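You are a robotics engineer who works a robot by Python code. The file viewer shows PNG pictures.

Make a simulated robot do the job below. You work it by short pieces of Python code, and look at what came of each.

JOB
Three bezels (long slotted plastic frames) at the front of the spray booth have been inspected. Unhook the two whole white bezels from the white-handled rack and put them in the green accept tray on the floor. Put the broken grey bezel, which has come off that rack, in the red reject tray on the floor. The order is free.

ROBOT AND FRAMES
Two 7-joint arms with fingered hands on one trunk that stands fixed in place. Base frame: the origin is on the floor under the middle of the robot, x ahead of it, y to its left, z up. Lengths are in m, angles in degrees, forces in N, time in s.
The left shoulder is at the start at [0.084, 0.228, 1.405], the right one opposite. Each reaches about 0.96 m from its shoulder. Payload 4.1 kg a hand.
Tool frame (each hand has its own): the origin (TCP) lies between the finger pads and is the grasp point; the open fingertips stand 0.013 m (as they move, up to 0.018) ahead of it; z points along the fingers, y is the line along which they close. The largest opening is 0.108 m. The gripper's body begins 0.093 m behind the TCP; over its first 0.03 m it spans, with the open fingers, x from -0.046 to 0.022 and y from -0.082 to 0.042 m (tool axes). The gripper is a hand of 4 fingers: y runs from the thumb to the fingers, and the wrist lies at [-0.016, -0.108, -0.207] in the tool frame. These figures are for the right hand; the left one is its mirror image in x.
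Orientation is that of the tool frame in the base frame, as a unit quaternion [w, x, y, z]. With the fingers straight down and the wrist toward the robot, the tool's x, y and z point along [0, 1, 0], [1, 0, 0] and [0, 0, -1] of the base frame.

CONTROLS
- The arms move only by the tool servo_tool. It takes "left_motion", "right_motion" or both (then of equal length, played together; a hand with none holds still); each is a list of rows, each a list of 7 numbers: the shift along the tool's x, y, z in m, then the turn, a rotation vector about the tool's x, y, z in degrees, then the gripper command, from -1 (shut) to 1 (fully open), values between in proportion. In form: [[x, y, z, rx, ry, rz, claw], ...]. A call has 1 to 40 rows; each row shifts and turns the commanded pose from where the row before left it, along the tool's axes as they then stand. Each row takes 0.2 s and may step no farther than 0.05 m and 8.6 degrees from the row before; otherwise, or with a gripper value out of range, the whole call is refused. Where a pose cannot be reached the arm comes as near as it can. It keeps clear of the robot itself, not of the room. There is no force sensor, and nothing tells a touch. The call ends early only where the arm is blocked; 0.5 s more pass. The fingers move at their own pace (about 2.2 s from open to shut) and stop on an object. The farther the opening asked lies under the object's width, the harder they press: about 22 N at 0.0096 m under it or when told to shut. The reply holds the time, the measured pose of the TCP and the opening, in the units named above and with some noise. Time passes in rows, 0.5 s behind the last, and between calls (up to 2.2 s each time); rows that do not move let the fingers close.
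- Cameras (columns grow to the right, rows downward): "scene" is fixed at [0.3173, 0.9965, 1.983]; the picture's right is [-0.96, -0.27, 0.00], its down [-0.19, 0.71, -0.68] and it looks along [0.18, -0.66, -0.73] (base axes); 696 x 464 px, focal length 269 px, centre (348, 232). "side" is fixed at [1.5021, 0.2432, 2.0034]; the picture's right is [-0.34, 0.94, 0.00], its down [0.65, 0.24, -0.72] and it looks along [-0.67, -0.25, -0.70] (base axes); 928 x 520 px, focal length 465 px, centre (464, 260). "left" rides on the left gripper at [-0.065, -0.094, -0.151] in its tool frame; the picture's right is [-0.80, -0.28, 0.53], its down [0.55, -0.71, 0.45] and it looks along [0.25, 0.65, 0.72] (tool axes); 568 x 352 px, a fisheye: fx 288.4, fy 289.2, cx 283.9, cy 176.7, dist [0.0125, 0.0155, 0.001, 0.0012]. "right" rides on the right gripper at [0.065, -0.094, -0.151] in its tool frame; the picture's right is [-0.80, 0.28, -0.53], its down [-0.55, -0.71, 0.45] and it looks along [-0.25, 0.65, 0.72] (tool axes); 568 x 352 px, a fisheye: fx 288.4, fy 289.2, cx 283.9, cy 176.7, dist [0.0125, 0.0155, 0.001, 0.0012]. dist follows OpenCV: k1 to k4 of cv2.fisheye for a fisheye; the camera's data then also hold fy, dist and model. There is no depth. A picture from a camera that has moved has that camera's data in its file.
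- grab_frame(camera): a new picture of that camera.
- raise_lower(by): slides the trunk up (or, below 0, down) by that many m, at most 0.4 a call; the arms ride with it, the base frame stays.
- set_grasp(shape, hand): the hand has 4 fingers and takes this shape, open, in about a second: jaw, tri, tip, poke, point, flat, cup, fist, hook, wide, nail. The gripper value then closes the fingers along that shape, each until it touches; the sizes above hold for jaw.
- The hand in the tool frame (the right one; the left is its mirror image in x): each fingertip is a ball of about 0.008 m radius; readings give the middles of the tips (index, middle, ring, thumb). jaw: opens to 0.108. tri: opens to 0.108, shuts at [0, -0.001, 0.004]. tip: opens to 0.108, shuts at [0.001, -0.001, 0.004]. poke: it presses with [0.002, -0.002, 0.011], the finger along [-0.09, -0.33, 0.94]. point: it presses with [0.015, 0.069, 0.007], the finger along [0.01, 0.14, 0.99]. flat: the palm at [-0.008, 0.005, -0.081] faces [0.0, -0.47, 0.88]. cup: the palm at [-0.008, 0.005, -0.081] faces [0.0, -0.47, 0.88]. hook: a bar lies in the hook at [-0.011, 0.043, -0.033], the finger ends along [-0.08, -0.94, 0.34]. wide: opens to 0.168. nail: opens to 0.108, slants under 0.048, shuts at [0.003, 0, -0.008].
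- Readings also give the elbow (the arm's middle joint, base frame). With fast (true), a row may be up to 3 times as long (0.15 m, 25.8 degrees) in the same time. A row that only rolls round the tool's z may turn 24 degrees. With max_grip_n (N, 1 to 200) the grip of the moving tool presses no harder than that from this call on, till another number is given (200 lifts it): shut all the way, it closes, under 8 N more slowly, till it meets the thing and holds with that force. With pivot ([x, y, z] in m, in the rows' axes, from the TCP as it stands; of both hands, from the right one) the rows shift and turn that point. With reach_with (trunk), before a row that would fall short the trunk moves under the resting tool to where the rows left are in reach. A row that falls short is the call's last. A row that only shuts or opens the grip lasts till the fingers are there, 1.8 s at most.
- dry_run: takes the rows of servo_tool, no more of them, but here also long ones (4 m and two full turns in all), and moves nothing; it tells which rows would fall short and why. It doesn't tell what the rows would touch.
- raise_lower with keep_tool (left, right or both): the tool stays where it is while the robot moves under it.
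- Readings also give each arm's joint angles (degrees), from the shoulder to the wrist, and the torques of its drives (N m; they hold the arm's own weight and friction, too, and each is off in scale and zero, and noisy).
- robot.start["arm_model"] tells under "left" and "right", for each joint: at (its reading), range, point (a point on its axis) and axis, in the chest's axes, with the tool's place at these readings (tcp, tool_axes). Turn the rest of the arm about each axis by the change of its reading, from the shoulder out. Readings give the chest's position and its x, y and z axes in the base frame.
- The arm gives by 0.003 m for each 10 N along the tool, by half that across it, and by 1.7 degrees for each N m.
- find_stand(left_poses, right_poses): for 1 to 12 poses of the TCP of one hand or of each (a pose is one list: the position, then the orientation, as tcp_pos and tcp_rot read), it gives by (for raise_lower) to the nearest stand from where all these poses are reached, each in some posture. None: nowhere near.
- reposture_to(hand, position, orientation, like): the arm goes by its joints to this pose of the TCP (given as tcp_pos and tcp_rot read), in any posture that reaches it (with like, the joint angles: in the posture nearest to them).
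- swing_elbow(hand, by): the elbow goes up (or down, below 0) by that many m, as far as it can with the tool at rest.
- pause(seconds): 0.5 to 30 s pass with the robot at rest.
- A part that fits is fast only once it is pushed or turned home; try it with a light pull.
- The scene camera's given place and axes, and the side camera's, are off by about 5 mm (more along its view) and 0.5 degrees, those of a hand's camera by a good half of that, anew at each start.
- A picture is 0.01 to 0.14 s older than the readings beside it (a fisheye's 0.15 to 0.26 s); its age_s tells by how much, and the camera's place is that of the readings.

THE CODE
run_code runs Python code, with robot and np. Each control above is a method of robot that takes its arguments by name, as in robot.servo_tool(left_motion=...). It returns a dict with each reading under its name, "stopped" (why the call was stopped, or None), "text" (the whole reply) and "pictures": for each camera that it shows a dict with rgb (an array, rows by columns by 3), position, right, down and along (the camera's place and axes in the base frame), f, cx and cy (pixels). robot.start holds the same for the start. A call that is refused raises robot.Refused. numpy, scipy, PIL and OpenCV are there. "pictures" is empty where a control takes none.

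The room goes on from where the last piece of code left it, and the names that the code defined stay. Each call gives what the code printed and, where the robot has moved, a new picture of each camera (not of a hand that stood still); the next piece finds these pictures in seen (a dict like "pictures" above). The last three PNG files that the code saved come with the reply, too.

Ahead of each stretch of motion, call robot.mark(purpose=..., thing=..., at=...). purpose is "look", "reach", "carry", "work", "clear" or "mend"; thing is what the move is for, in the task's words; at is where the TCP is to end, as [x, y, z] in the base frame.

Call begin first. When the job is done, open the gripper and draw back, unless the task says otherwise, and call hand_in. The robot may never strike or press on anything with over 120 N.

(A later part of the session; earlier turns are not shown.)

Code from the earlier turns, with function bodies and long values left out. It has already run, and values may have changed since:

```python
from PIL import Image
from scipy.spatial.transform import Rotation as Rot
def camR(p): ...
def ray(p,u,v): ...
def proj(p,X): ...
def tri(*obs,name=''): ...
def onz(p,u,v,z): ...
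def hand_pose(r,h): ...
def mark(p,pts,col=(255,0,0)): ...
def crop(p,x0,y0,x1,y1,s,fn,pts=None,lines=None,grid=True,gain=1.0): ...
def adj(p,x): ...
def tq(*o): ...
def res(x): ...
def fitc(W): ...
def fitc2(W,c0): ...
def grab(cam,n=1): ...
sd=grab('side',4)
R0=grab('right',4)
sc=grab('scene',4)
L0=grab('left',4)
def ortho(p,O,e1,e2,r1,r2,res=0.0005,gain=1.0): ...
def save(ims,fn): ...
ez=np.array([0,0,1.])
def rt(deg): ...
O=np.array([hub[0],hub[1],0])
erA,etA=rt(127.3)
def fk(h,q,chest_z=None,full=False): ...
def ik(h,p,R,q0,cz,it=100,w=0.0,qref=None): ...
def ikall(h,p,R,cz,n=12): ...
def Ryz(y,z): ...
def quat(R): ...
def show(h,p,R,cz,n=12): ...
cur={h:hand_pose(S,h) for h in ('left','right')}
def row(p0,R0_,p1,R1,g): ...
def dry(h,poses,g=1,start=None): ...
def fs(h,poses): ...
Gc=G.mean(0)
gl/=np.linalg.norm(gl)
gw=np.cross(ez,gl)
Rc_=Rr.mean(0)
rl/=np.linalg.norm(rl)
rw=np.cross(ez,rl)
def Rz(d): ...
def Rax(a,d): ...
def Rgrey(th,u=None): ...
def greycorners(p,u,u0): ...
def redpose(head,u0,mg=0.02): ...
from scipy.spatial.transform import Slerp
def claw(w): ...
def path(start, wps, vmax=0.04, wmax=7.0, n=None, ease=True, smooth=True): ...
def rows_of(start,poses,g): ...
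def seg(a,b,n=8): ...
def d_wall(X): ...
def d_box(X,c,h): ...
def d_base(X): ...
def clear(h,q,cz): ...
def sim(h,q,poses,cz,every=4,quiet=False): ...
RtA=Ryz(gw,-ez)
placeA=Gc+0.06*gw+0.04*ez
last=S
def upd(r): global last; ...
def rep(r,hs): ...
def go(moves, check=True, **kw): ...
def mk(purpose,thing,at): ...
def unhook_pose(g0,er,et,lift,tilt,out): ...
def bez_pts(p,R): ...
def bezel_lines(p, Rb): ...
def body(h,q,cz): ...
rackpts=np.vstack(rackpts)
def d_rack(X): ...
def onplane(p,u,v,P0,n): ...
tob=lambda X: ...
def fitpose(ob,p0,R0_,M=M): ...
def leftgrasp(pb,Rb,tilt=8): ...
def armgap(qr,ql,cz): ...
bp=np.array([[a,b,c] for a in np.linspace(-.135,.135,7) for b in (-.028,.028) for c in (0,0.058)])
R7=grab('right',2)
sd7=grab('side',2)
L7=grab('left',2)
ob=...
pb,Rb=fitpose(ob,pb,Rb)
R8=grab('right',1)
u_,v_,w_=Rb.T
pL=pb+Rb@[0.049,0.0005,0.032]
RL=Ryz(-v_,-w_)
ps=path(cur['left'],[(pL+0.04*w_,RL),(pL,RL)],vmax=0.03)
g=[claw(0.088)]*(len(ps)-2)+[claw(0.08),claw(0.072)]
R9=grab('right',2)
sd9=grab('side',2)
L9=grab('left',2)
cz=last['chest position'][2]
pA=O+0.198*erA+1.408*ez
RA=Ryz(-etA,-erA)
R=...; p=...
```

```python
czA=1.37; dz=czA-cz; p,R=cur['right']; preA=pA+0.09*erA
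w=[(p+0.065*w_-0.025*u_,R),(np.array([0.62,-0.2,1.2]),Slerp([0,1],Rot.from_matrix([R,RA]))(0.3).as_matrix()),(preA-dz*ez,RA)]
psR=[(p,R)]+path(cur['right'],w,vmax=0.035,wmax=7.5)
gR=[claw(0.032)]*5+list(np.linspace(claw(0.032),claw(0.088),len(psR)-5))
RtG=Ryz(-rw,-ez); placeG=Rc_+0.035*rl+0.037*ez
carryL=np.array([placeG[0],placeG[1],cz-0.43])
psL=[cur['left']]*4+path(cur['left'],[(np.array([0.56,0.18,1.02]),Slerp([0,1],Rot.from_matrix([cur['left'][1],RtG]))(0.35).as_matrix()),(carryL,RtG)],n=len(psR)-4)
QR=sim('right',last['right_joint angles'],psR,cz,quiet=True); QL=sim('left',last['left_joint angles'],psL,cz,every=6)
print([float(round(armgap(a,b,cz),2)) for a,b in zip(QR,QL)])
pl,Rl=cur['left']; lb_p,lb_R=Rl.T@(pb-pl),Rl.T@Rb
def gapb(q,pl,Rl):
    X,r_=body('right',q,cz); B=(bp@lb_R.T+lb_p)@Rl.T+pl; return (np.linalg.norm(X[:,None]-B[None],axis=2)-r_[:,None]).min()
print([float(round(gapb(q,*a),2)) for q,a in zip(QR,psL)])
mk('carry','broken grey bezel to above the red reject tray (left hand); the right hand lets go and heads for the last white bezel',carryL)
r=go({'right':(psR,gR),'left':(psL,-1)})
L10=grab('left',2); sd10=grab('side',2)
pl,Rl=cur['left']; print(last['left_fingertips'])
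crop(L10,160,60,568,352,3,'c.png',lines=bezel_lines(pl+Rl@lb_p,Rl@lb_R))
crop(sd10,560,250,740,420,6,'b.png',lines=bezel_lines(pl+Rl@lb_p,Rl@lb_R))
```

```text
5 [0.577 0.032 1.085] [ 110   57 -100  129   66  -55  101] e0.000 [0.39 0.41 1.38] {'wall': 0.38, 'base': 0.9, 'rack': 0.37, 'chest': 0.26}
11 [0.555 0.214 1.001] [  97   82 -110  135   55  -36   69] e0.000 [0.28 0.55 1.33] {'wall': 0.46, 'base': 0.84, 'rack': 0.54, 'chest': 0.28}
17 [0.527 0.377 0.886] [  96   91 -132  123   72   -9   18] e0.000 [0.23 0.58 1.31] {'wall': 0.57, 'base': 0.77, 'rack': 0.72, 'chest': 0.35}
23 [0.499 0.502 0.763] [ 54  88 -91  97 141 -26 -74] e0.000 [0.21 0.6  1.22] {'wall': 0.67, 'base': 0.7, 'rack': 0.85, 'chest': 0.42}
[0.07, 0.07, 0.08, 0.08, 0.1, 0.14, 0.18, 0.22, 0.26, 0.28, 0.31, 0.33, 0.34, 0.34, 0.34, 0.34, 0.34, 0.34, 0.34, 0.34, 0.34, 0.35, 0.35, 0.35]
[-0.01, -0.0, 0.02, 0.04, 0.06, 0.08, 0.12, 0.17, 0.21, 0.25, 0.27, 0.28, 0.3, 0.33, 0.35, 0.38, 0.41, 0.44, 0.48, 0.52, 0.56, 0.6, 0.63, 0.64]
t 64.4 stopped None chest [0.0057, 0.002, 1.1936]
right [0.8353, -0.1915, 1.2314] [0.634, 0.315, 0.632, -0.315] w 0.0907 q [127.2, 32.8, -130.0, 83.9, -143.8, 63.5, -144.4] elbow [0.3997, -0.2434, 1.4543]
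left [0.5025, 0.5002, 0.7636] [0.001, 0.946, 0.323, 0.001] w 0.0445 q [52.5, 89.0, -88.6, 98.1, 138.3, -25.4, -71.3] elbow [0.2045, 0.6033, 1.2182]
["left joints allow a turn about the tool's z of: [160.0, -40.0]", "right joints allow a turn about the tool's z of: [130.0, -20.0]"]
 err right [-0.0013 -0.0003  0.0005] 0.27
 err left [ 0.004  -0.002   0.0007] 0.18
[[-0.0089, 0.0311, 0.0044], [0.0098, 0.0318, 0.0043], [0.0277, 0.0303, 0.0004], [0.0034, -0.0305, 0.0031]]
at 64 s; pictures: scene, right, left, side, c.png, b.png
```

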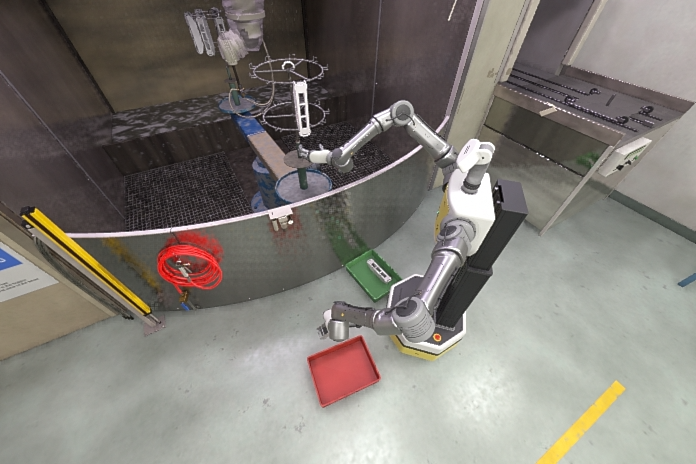

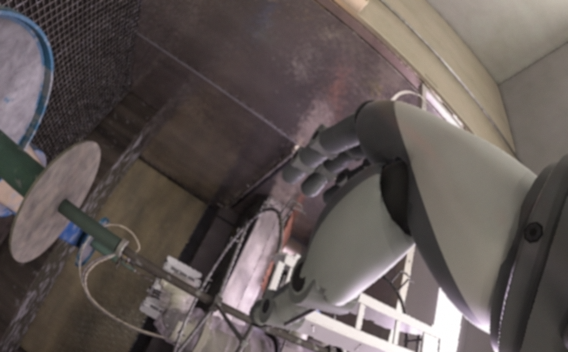

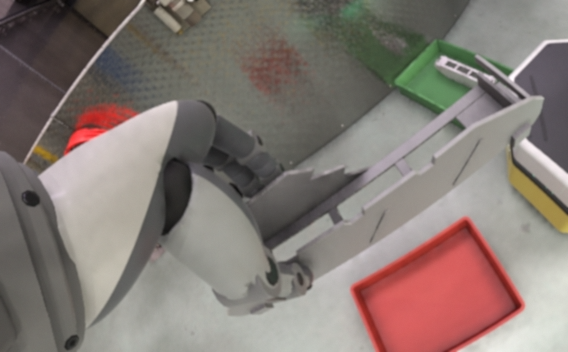

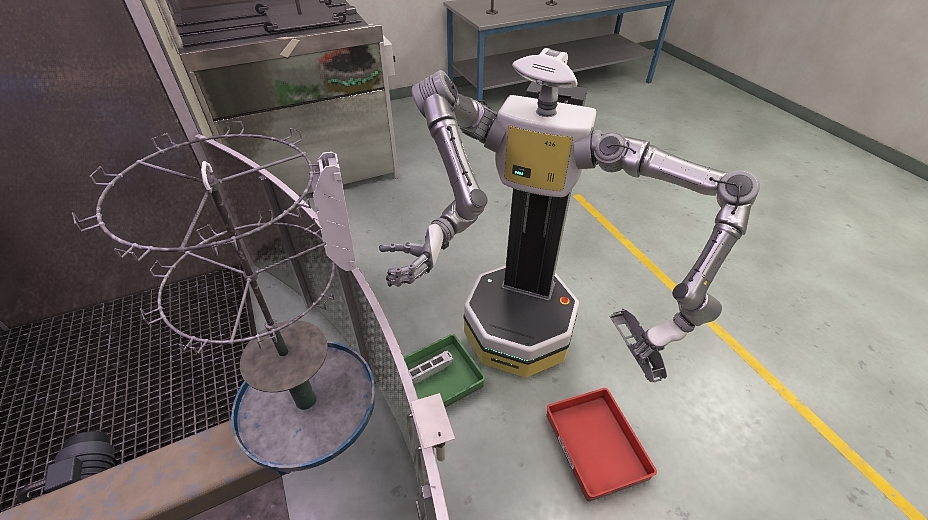

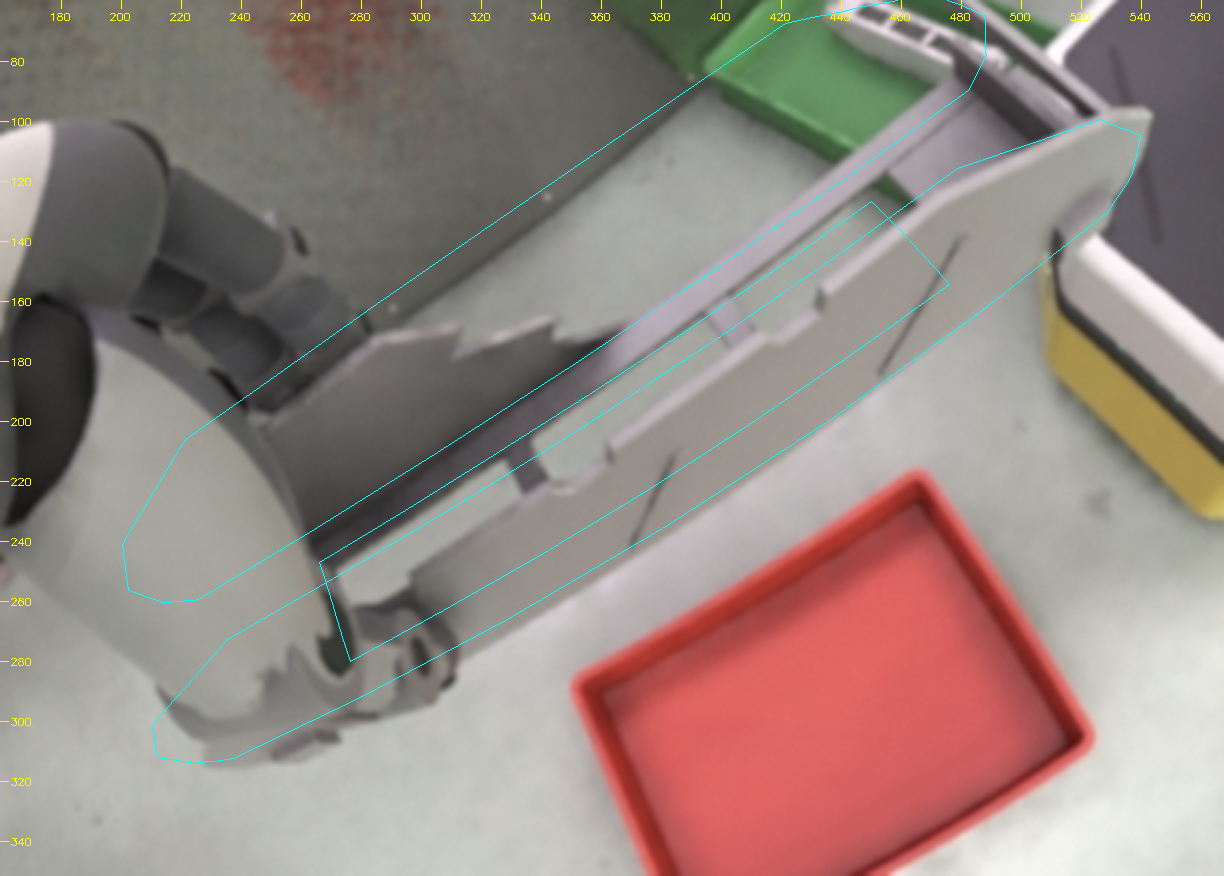

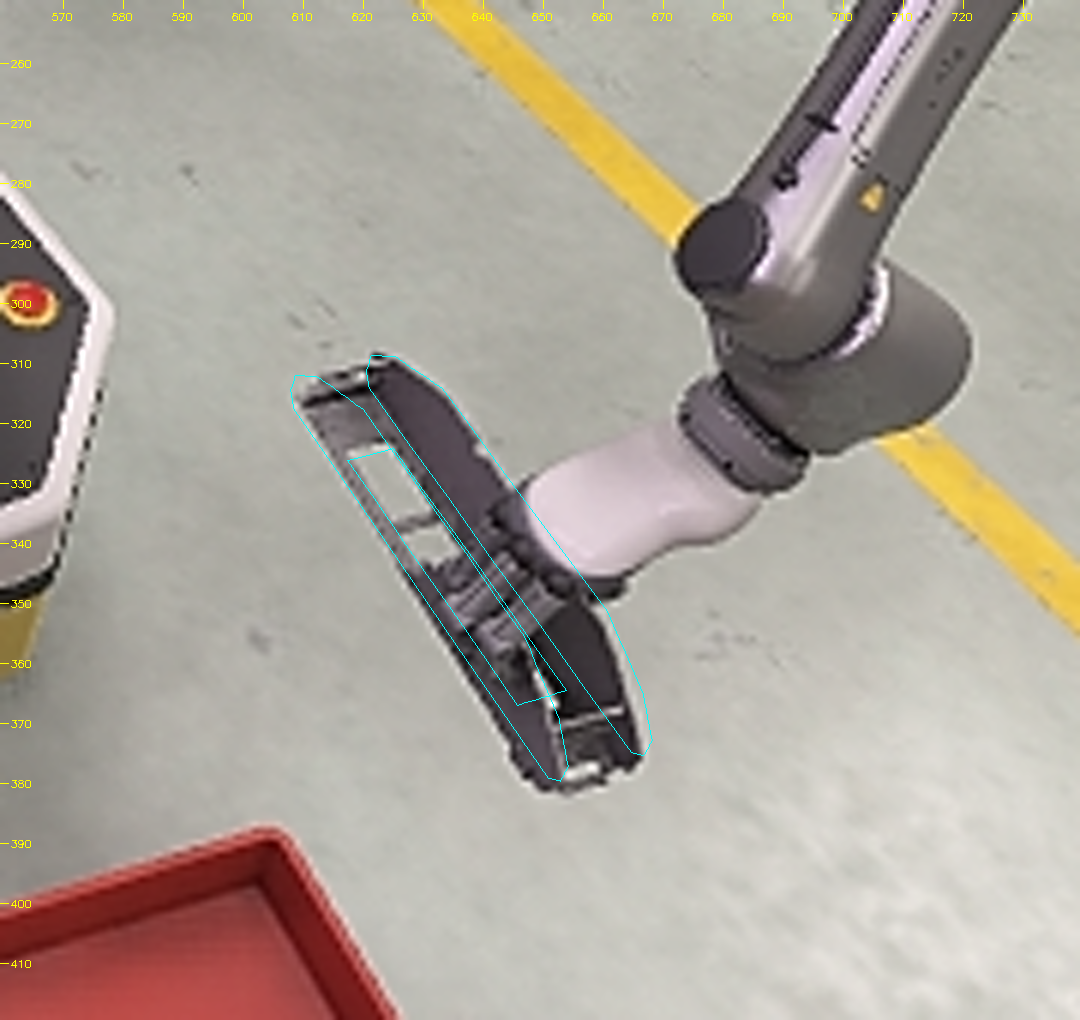

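```python
mk('reach','white bezel (the last one on the rack)',pA)
r=robot.raise_lower(by=0.177); upd(r); rep(r,['right','left'])
R11=grab('right',3); sd11=grab('side',2); sc11=grab('scene',2); L11=grab('left',1)
save([ortho(R11,O+0.222*erA,etA,ez,(-0.05,0.06),(1.24,1.57)),ortho(R11,O+0.025*etA,erA,ez,(0.14,0.26),(1.24,1.57)),ortho(sd11,O-0.025*etA,erA,ez,(0.14,0.26),(1.24,1.57)),ortho(sc11,O+0.222*erA,etA,ez,(-0.05,0.06),(1.24,1.57))],'a.png')
crop(R11,0,100,420,352,3,'b.png')
print(np.abs(L11['rgb'][100:200,440:530].astype(float)-L10['rgb'][100:200,440:530]).mean())
```

```text
t 67.1 stopped None chest [0.006, 0.0026, 1.3685]
right [0.8373, -0.1914, 1.4081] [0.633, 0.314, 0.633, -0.315] w 0.0907 q [127.2, 32.9, -130.1, 83.9, -143.7, 63.4, -144.5] elbow [0.4003, -0.2442, 1.6231]
left [0.5017, 0.5018, 0.939] [0.001, 0.946, 0.323, 0.001] w 0.0445 q [53.9, 89.1, -90.3, 98.1, 139.5, -25.2, -72.2] elbow [0.2085, 0.6006, 1.3999]
21.188111111111112
at 67 s; pictures: scene, right, left, side, a.png, b.png
```

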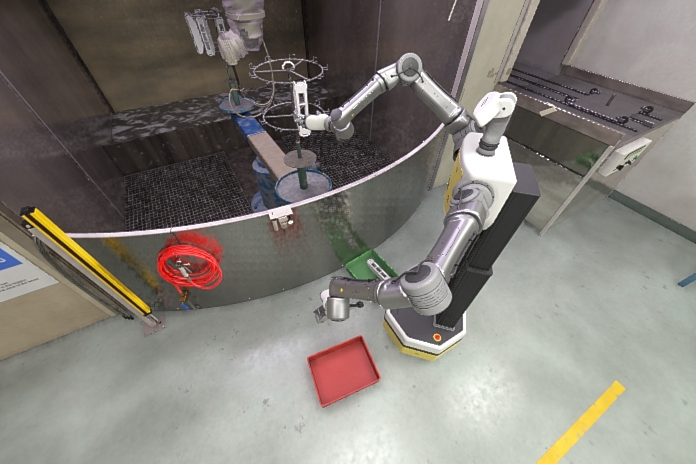

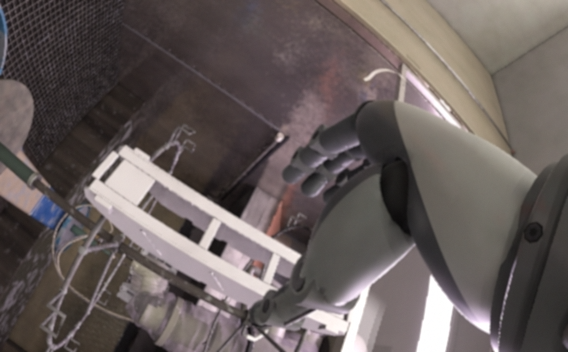

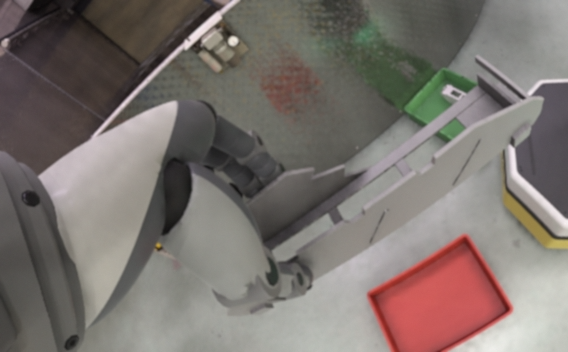

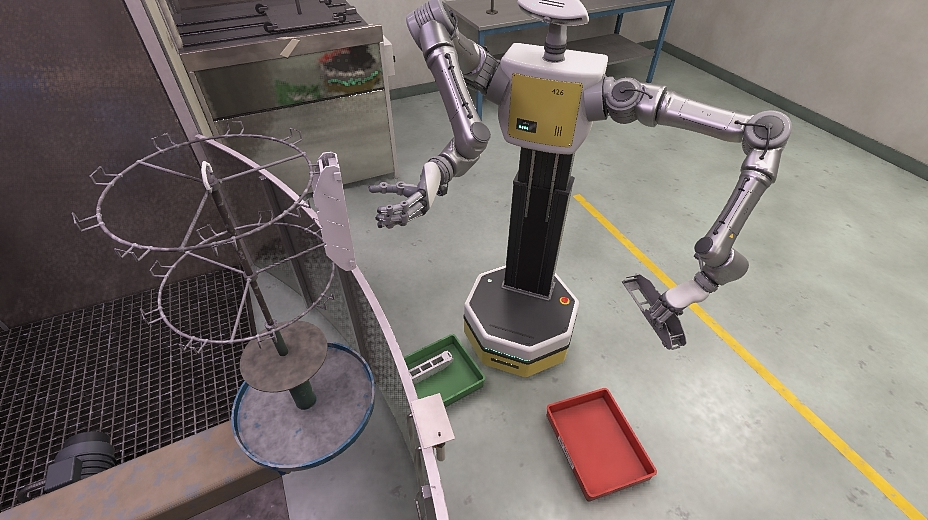

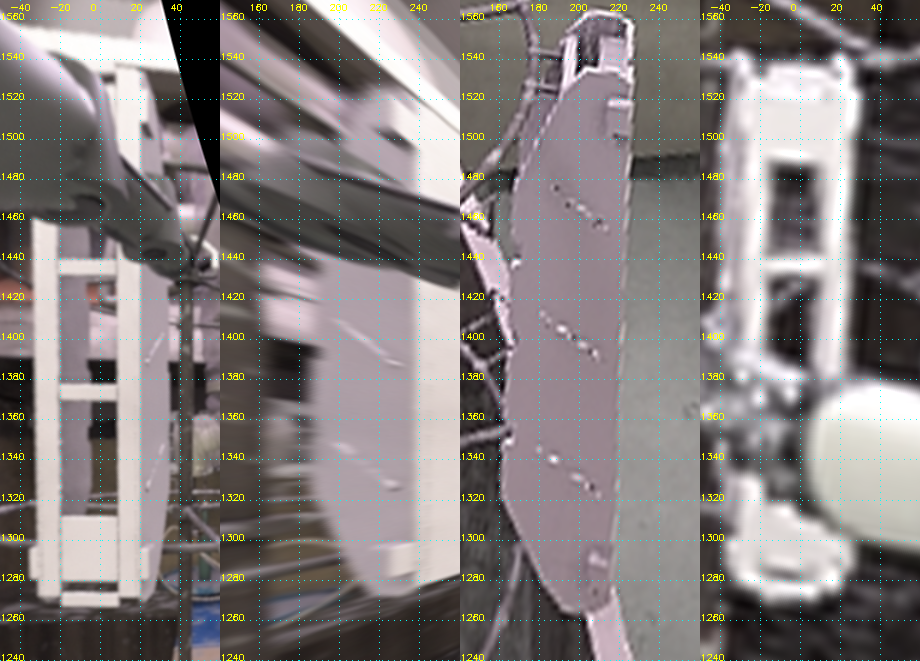

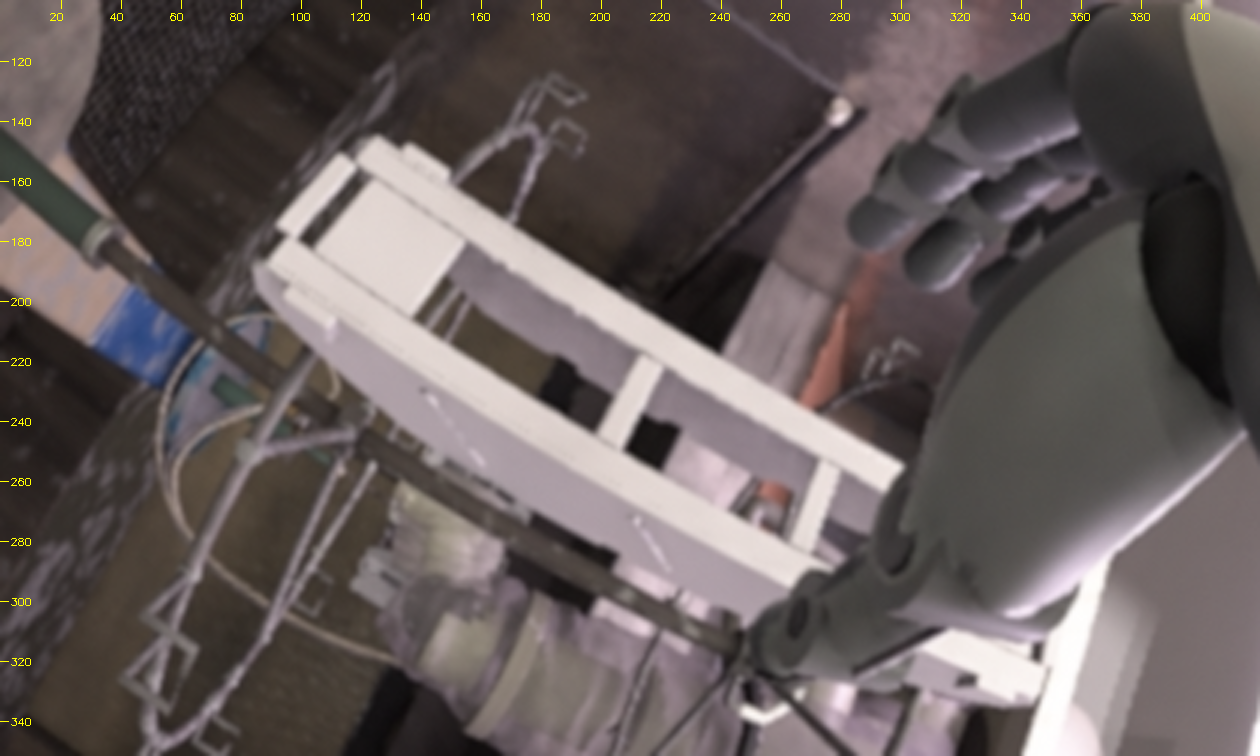

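```python
MW=dict(wl=np.array([-0.085,0.015,0]),wr=np.array([-0.085,-0.015,0]))
for n,a,b in (('win bottom',(146.5,192.3),(304.2,127)),('bar2',(210.5,233.5),(303.2,116)),('bar1',(271,268),(302.3,103.5))):
    X=tri((R11,*a),(sc,*b),name=n); print('   r,t,z',(X-O)@erA,(X-O)@etA,X[2])
X=tri((R11,210.5,233.5),(R0,304.5,62),(L0,406,4.5),(sc,303.2,116)); print('   r,t,z',(X-O)@erA,(X-O)@etA,X[2])
X=tri((R11,271,268),(R0,320,42),(sc,302.3,103.5)); print('   r,t,z',(X-O)@erA,(X-O)@etA,X[2])
p,R=cur['right']
a=crop(sd11,280,140,440,280,6,'a.png',pts=[p+R@np.array(t) for t in last['right_fingertips']])
Image.fromarray(np.hstack([crop(sd,290,140,370,280,6,None),crop(sd11,290,140,370,280,6,None)])).save('b.png')
```

```text
win bottom [ 0.8827 -0.2433  1.315 ] [[1.7, 4.2], [-0.2, 0.7]]
   r,t,z 0.21860544194526843 -0.005127427634928314 1.3150433059710016
bar2 [ 0.88   -0.241   1.3761] [[0.6, 2.3], [-0.2, 0.4]]
   r,t,z 0.22202771489261625 -0.004366569318072368 1.376086373639146
bar1 [ 0.8782 -0.2405  1.4372] [[0.7, 3.4], [-0.4, 0.5]]
   r,t,z 0.2235385048294887 -0.003188516604099646 1.4372467772939388
 [ 0.8816 -0.2448  1.3757] [[-1.8, 4.3], [-0.6, 0.2], [-1.3, -0.1], [-0.3, 0.1]]
   r,t,z 0.21806227454964824 -0.0034016140669649105 1.3756812366033249
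 [ 0.879  -0.242   1.4372] [[-0.3, 3.9], [-0.4, -0.3], [-0.5, 0.4]]
   r,t,z 0.2218499295519871 -0.0029519131036886137 1.4372372429259546
at 67 s; pictures: a.png, b.png
```

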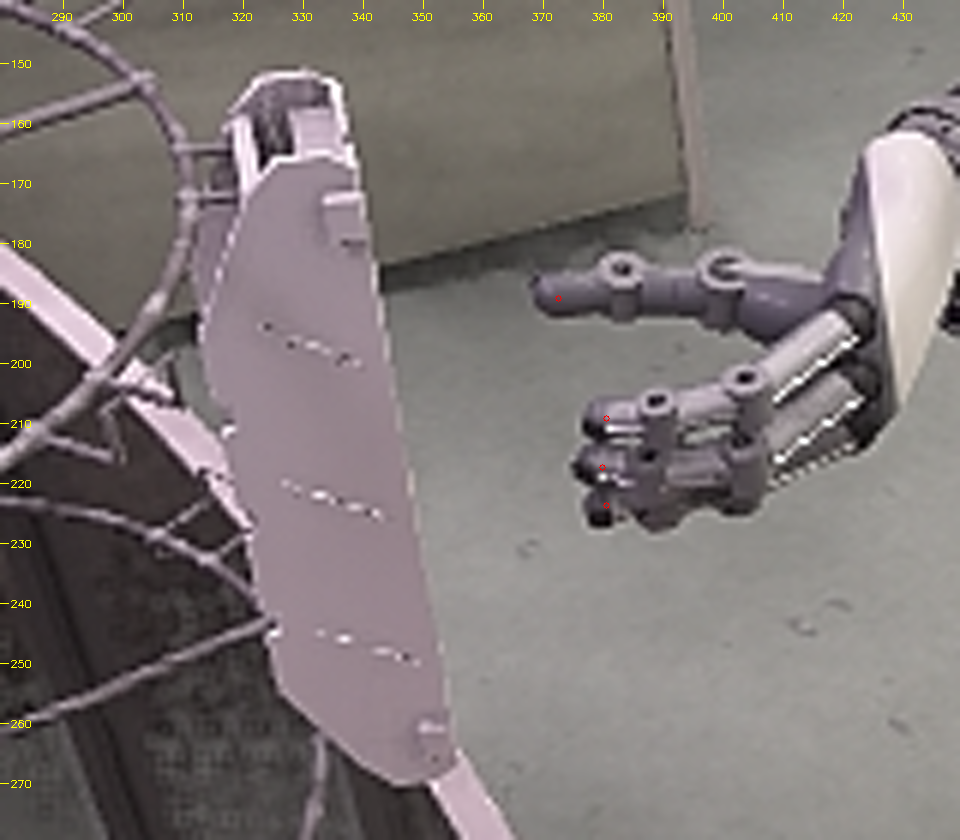

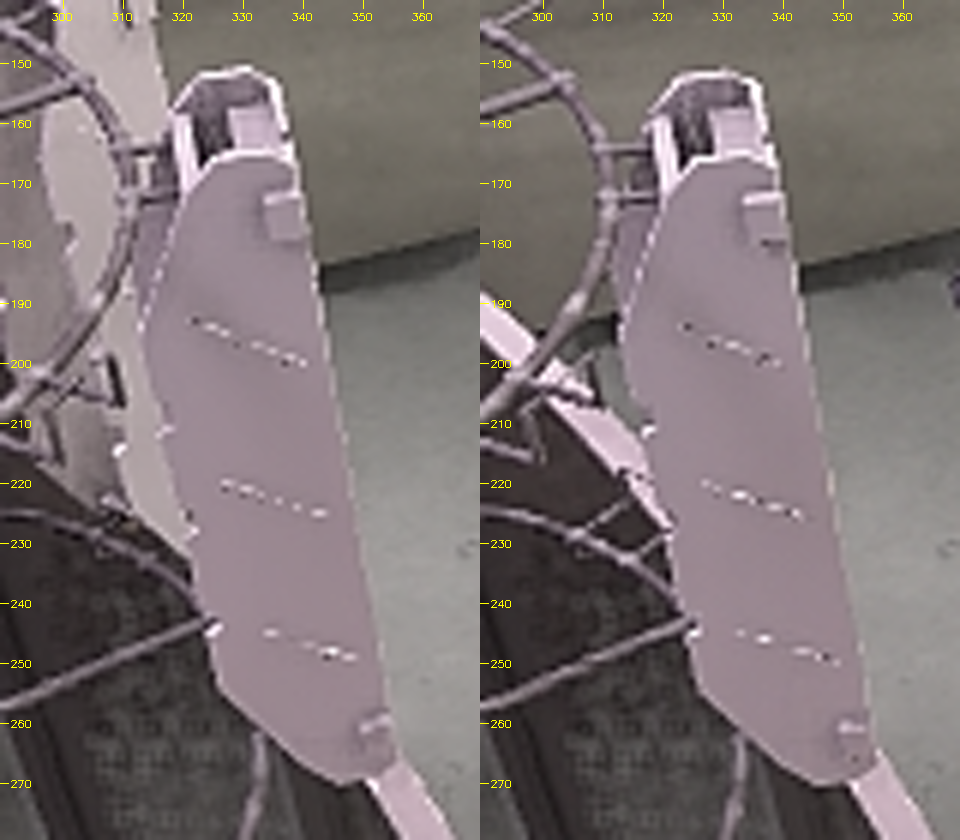

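```python
pA=O+0.198*erA-0.0045*etA+1.401*ez
ps=path(cur['right'],[(pA+0.04*erA,RA),(pA,RA)],vmax=0.03)
g=[claw(0.088)]*(len(ps)-2)+[claw(0.08),claw(0.072)]
r=go({'right':(ps+[ps[-1]],g+[-1])},max_grip_n=20)
print(last['right_fingertips'])
sd12=grab('side',2); R12=grab('right',2)
crop(sd12,280,140,420,280,7,'c.png')
crop(R12,0,50,450,352,3,'b.png')
```

```text
t 70.3 stopped None chest [0.0058, 0.0022, 1.3685]
right [0.8928, -0.2608, 1.4012] [0.633, 0.314, 0.633, -0.315] w 0.046 q [121.7, 35.9, -132.2, 73.5, -148.2, 53.1, -145.7] elbow [0.4153, -0.2733, 1.597]
["right joints allow a turn about the tool's z of: [110.0, -20.0]"]
 err right [-0.0019 -0.0007  0.0002] 0.16
[[0.0092, 0.0272, 0.0039], [-0.0096, 0.0272, 0.0033], [-0.0269, 0.0278, 0.0], [-0.0025, -0.0364, 0.0033]]
at 70 s; pictures: scene, right, side, c.png, b.png
```

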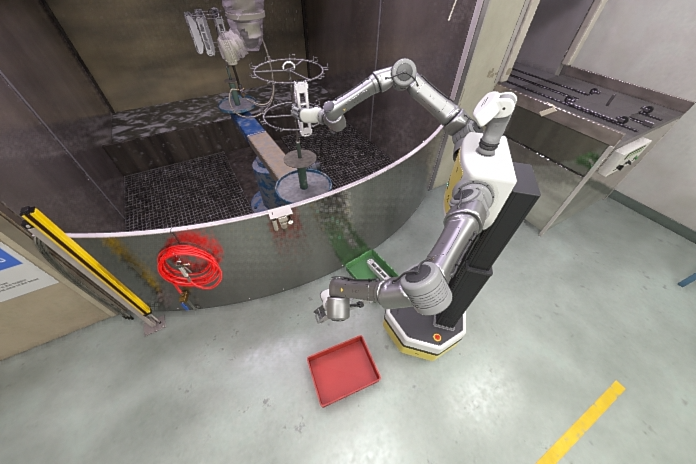

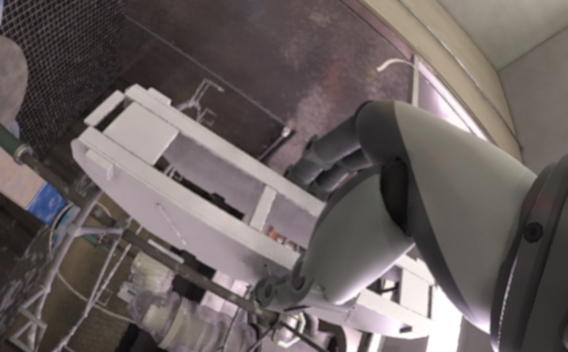

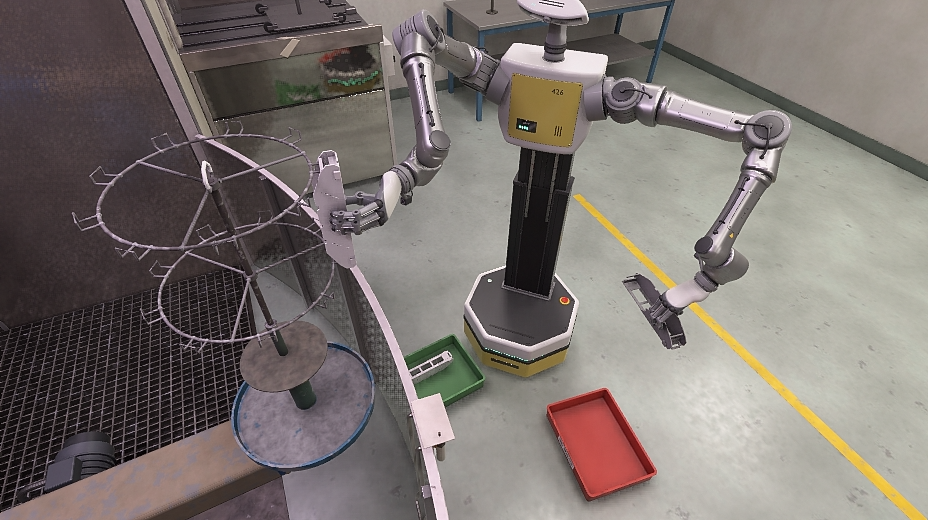

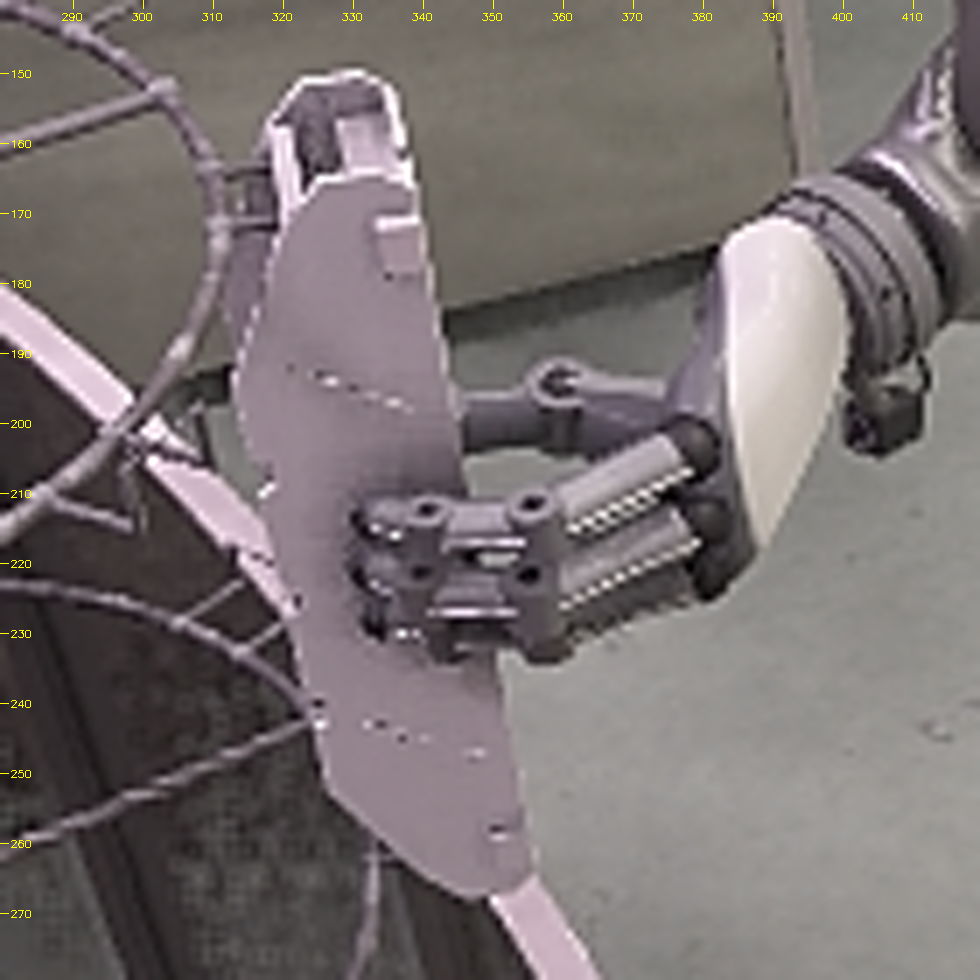

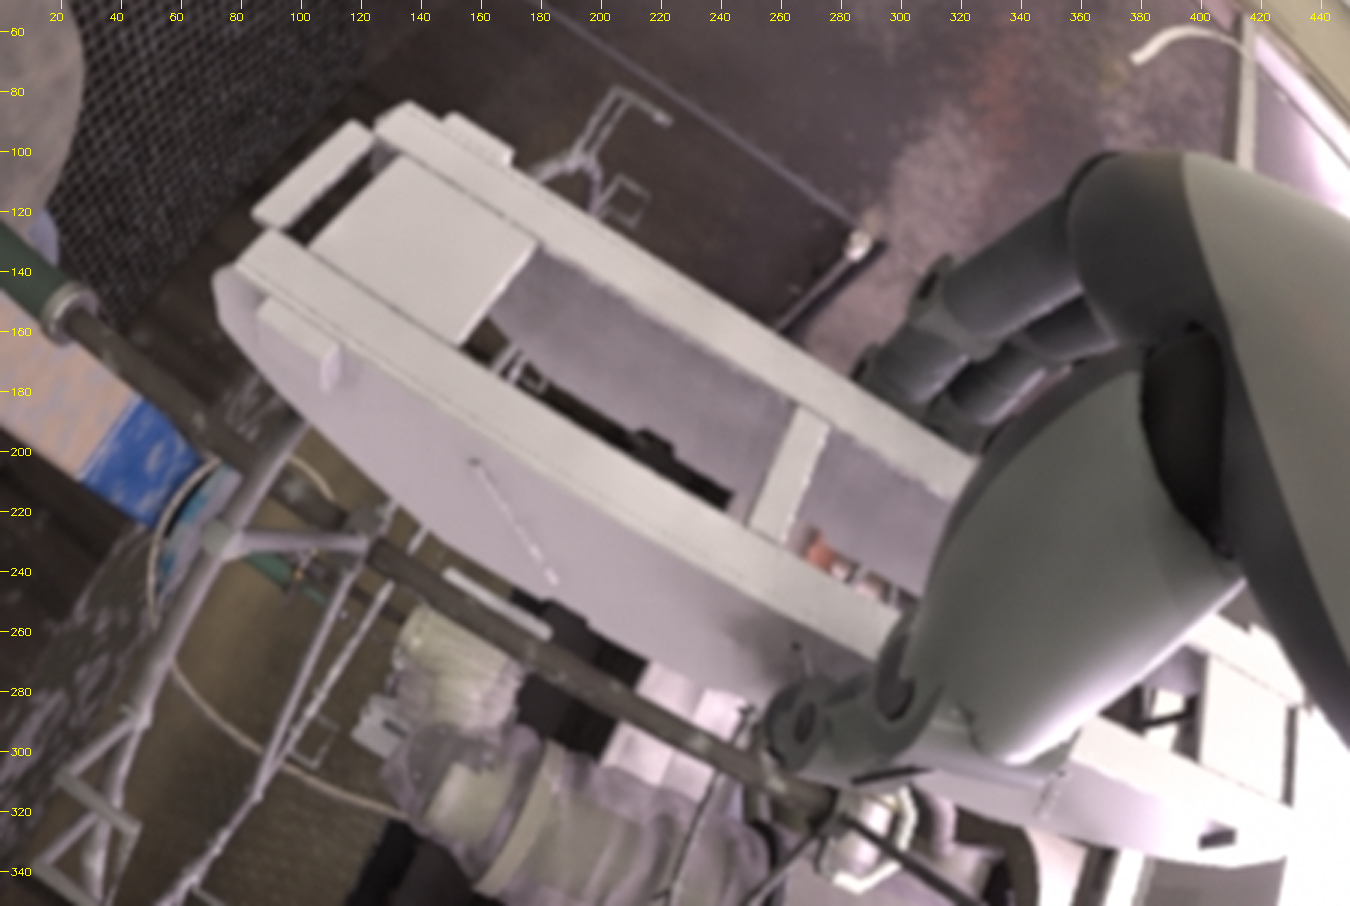

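```python
gA=cur['right']
placeA=Gc+0.062*gw+0.003*gl+0.0405*ez
mk('carry','white bezel (the last one): off its hook and into the green accept tray',placeA)
ps=[unhook_pose(gA,erA,etA,*a) for a in [(0.004,1,0),(0.012,3,0.0005),(0.021,5,0.0015),(0.027,6,0.003)]]
r=go({'right':(ps,-1)})
sd13=grab('side',2); R13=grab('right',2); sc13=grab('scene',2)
print(last['right_fingertips'])
crop(sd13,290,120,360,200,13,'c.png')
crop(R13,0,50,450,352,3,'b.png')
save([ortho(s_,O-0.025*etA,erA,ez,(0.14,0.26),(1.44,1.60),res=0.00025) for s_ in (sd12,sd13)],'a.png')
```

```text
t 72.4 stopped None chest [0.0059, 0.0022, 1.3685]
right [0.8827, -0.2466, 1.4299] [0.599, 0.33, 0.666, -0.298] w 0.0421 q [125.6, 37.9, -130.6, 72.6, -137.9, 48.5, -152.4] elbow [0.3983, -0.2798, 1.6209]
["right joints allow a turn about the tool's z of: [120.0, -10.0]"]
 err right [-0.0002  0.0012  0.0006] 0.06
[[0.0088, 0.0258, 0.0045], [-0.0102, 0.0267, 0.004], [-0.0269, 0.0278, 0.0], [-0.0025, -0.0364, 0.0033]]
at 72 s; pictures: scene, right, side, c.png, b.png, a.png
```

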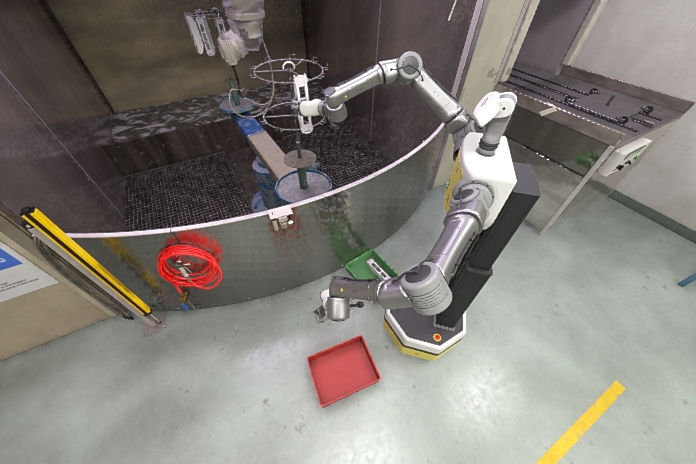

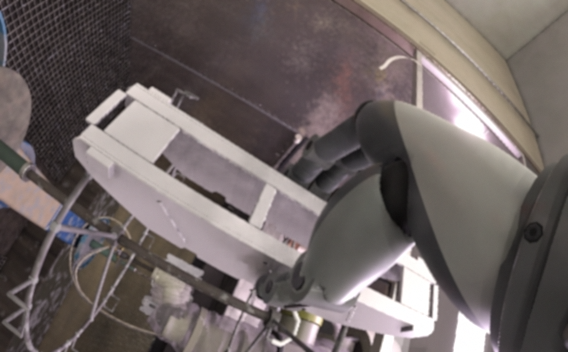

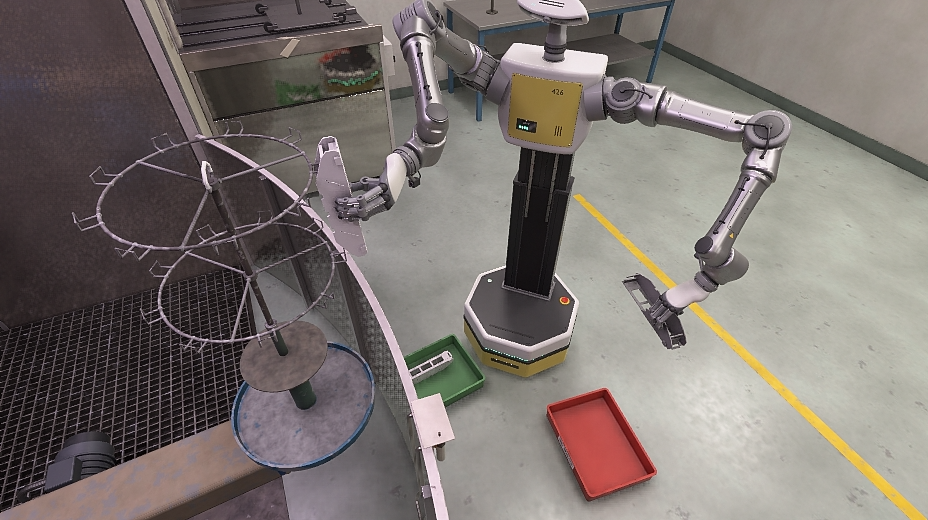

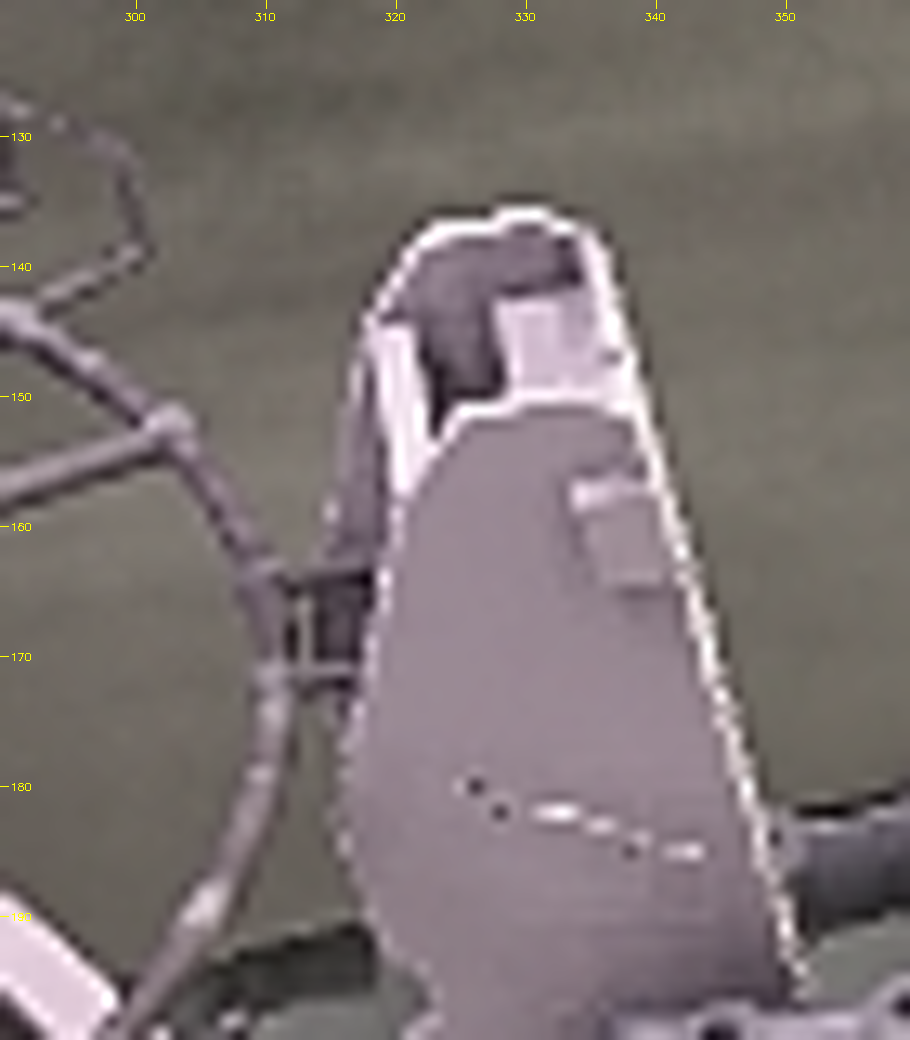

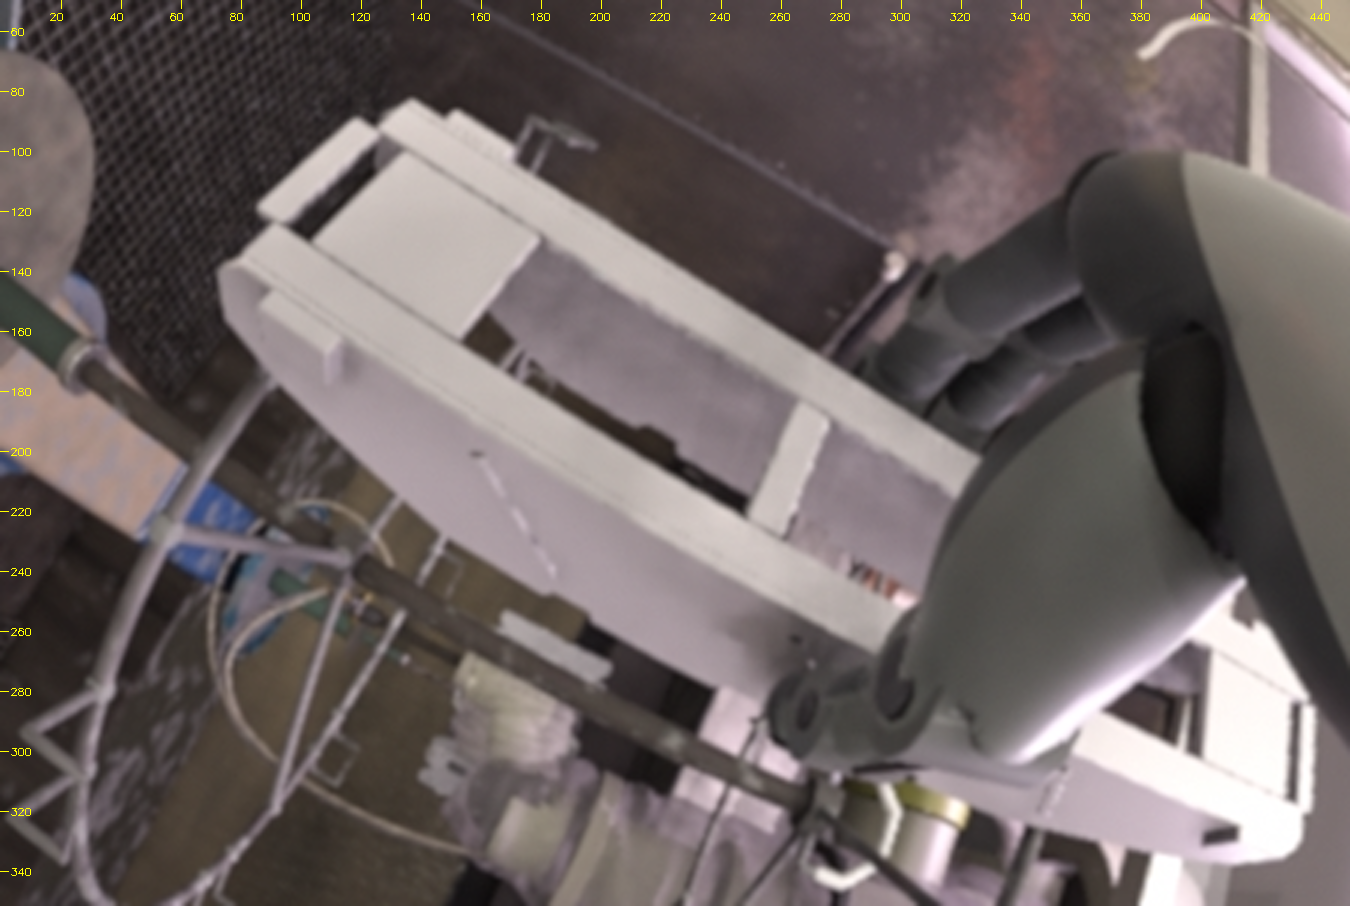

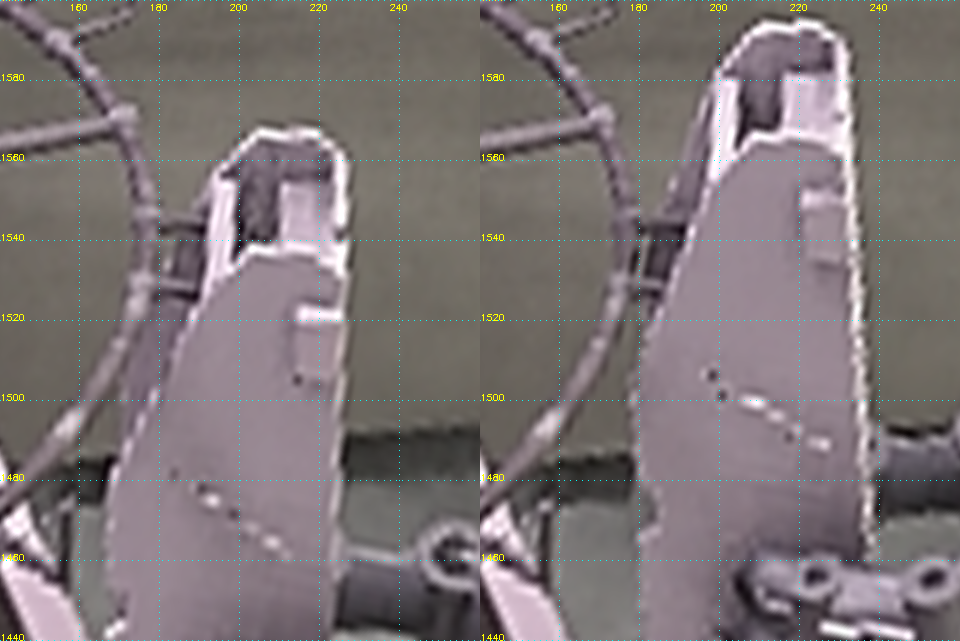

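```python
cz=last['chest position'][2]
RpA=RtA@Rax([0,1,0],2)
w=[unhook_pose(gA,erA,etA,0.029,7,0.025),unhook_pose(gA,erA,etA,0.027,11,0.065),(np.array([0.60,-0.21,1.24]),Slerp([0,1],Rot.from_matrix([gA[1],RpA]))(0.65).as_matrix()),(placeA+0.9*ez,RpA)]
ps=path(cur['right'],w,vmax=0.04,wmax=6.5)
low=path(ps[-1],[(placeA+0.75*ez,RpA)])
Q=sim('right',last['right_joint angles'],ps+low,cz,every=3)
print([ (float(round(d_wall(bez_pts(*a)).min(),2)),float(round(np.linalg.norm(bez_pts(*a)[:,None]-rackpts[None],axis=2).min(),2))) for a in ps])
print(clear('right',Q[len(ps)-1],cz-0.75),clear('right',Q[-1],cz-0.75))
t=robot.dry_run(right_motion=rows_of(cur['right'],ps+low,-1))['text']; print(t)
if 'every row is in reach' in t:
    r=go({'right':(ps,-1)})
    print(last['right_fingertips'],clear('right',last['right_joint angles'],cz-0.75),clear('left',last['left_joint angles'],cz-0.75))
```

```text
2 [ 0.832 -0.19   1.431] [ 130   37 -128   79 -128   52 -154] e0.000 [ 0.38 -0.26  1.65] {'wall': 0.52, 'base': 1.08, 'rack': 0.1, 'chest': 0.31}
5 [ 0.737 -0.194  1.382] [ 134   49 -125   96 -117   49 -154] e0.000 [ 0.34 -0.34  1.67] {'wall': 0.52, 'base': 1.09, 'rack': 0.14, 'chest': 0.3}
8 [ 0.64  -0.204  1.289] [ 131   61 -125  112 -113   42 -148] e0.000 [ 0.32 -0.41  1.65] {'wall': 0.46, 'base': 1.09, 'rack': 0.2, 'chest': 0.29}
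11 [ 0.572 -0.216  1.198] [ 123   69 -127  120 -116   33 -145] e0.000 [ 0.32 -0.46  1.6 ] {'wall': 0.39, 'base': 1.02, 'rack': 0.25, 'chest': 0.27}
14 [ 0.518 -0.234  1.098] [ 109   73 -126  123 -127   25 -138] e0.000 [ 0.32 -0.5   1.54] {'wall': 0.31, 'base': 0.92, 'rack': 0.3, 'chest': 0.24}
17 [ 0.478 -0.257  0.985] [  90   72 -125  116 -136   10 -136] e0.000 [ 0.33 -0.52  1.46] {'wall': 0.23, 'base': 0.81, 'rack': 0.32, 'chest': 0.25}
20 [ 0.468 -0.266  0.928] [  81   69 -123  109 -139    3 -135] e0.000 [ 0.34 -0.52  1.42] {'wall': 0.19, 'base': 0.75, 'rack': 0.33, 'chest': 0.27}
23 [ 0.468 -0.266  0.83 ] [  64   63 -112   97 -144    2 -137] e0.000 [ 0.34 -0.52  1.32] {'wall': 0.16, 'base': 0.66, 'rack': 0.37, 'chest': 0.31}
25 [ 0.468 -0.266  0.79 ] [  59   59 -110   91 -146    1 -138] e0.000 [ 0.34 -0.51  1.29] {'wall': 0.15, 'base': 0.63, 'rack': 0.37, 'chest': 0.34}
[(0.4, 0.03), (0.4, 0.02), (0.4, 0.03), (0.39, 0.03), (0.38, 0.03), (0.37, 0.06), (0.36, 0.11), (0.36, 0.12), (0.36, 0.1), (0.35, 0.11), (0.34, 0.12), (0.32, 0.15), (0.29, 0.18), (0.26, 0.2), (0.22, 0.24), (0.18, 0.27), (0.14, 0.31), (0.1, 0.35), (0.08, 0.39), (0.08, 0.4)]
{'wall': np.float64(0.0728081616639292), 'base': np.float64(0.20243862534486706), 'rack': np.float64(0.6798961315729728), 'chest': np.float64(0.26222702436491513)} {'wall': np.float64(0.07697047408653432), 'base': np.float64(0.18569687029553725), 'rack': np.float64(0.7626606045940625), 'chest': np.float64(0.3361799632361962)}
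every row is in reach
right fingertips at the last pose, as now bent (base frame): [[0.48, -0.24, 0.785], [0.495, -0.251, 0.785], [0.509, -0.261, 0.788], [0.451, -0.296, 0.786]]
t 77.6 stopped None chest [0.0048, 0.0007, 1.3699]
right [0.4708, -0.2669, 0.9389] [-0.015, 0.329, 0.944, 0.008] w 0.0415 q [83.3, 70.6, -124.6, 110.1, -137.1, 2.7, -136.8] elbow [0.3365, -0.5275, 1.4277]
["right joints allow a turn about the tool's z of: [360.0, -50.0]"]
 err right [ 0.0023 -0.0005 -0.0016] 0.38
[[0.0088, 0.0258, 0.0045], [-0.0102, 0.0267, 0.004], [-0.0269, 0.0278, 0.0], [-0.0025, -0.0364, 0.0033]] {'wall': np.float64(0.0732235888216076), 'base': np.float64(0.20235400319634766), 'rack': np.float64(0.684314683444994), 'chest': np.float64(0.2625075702249808)} {'wall': np.float64(0.671035311108252), 'base': np.float64(0.30925915876781723), 'rack': np.float64(1.0521573488111249), 'chest': np.float64(0.42113604164443824)}
at 78 s; pictures: scene, right, side
```

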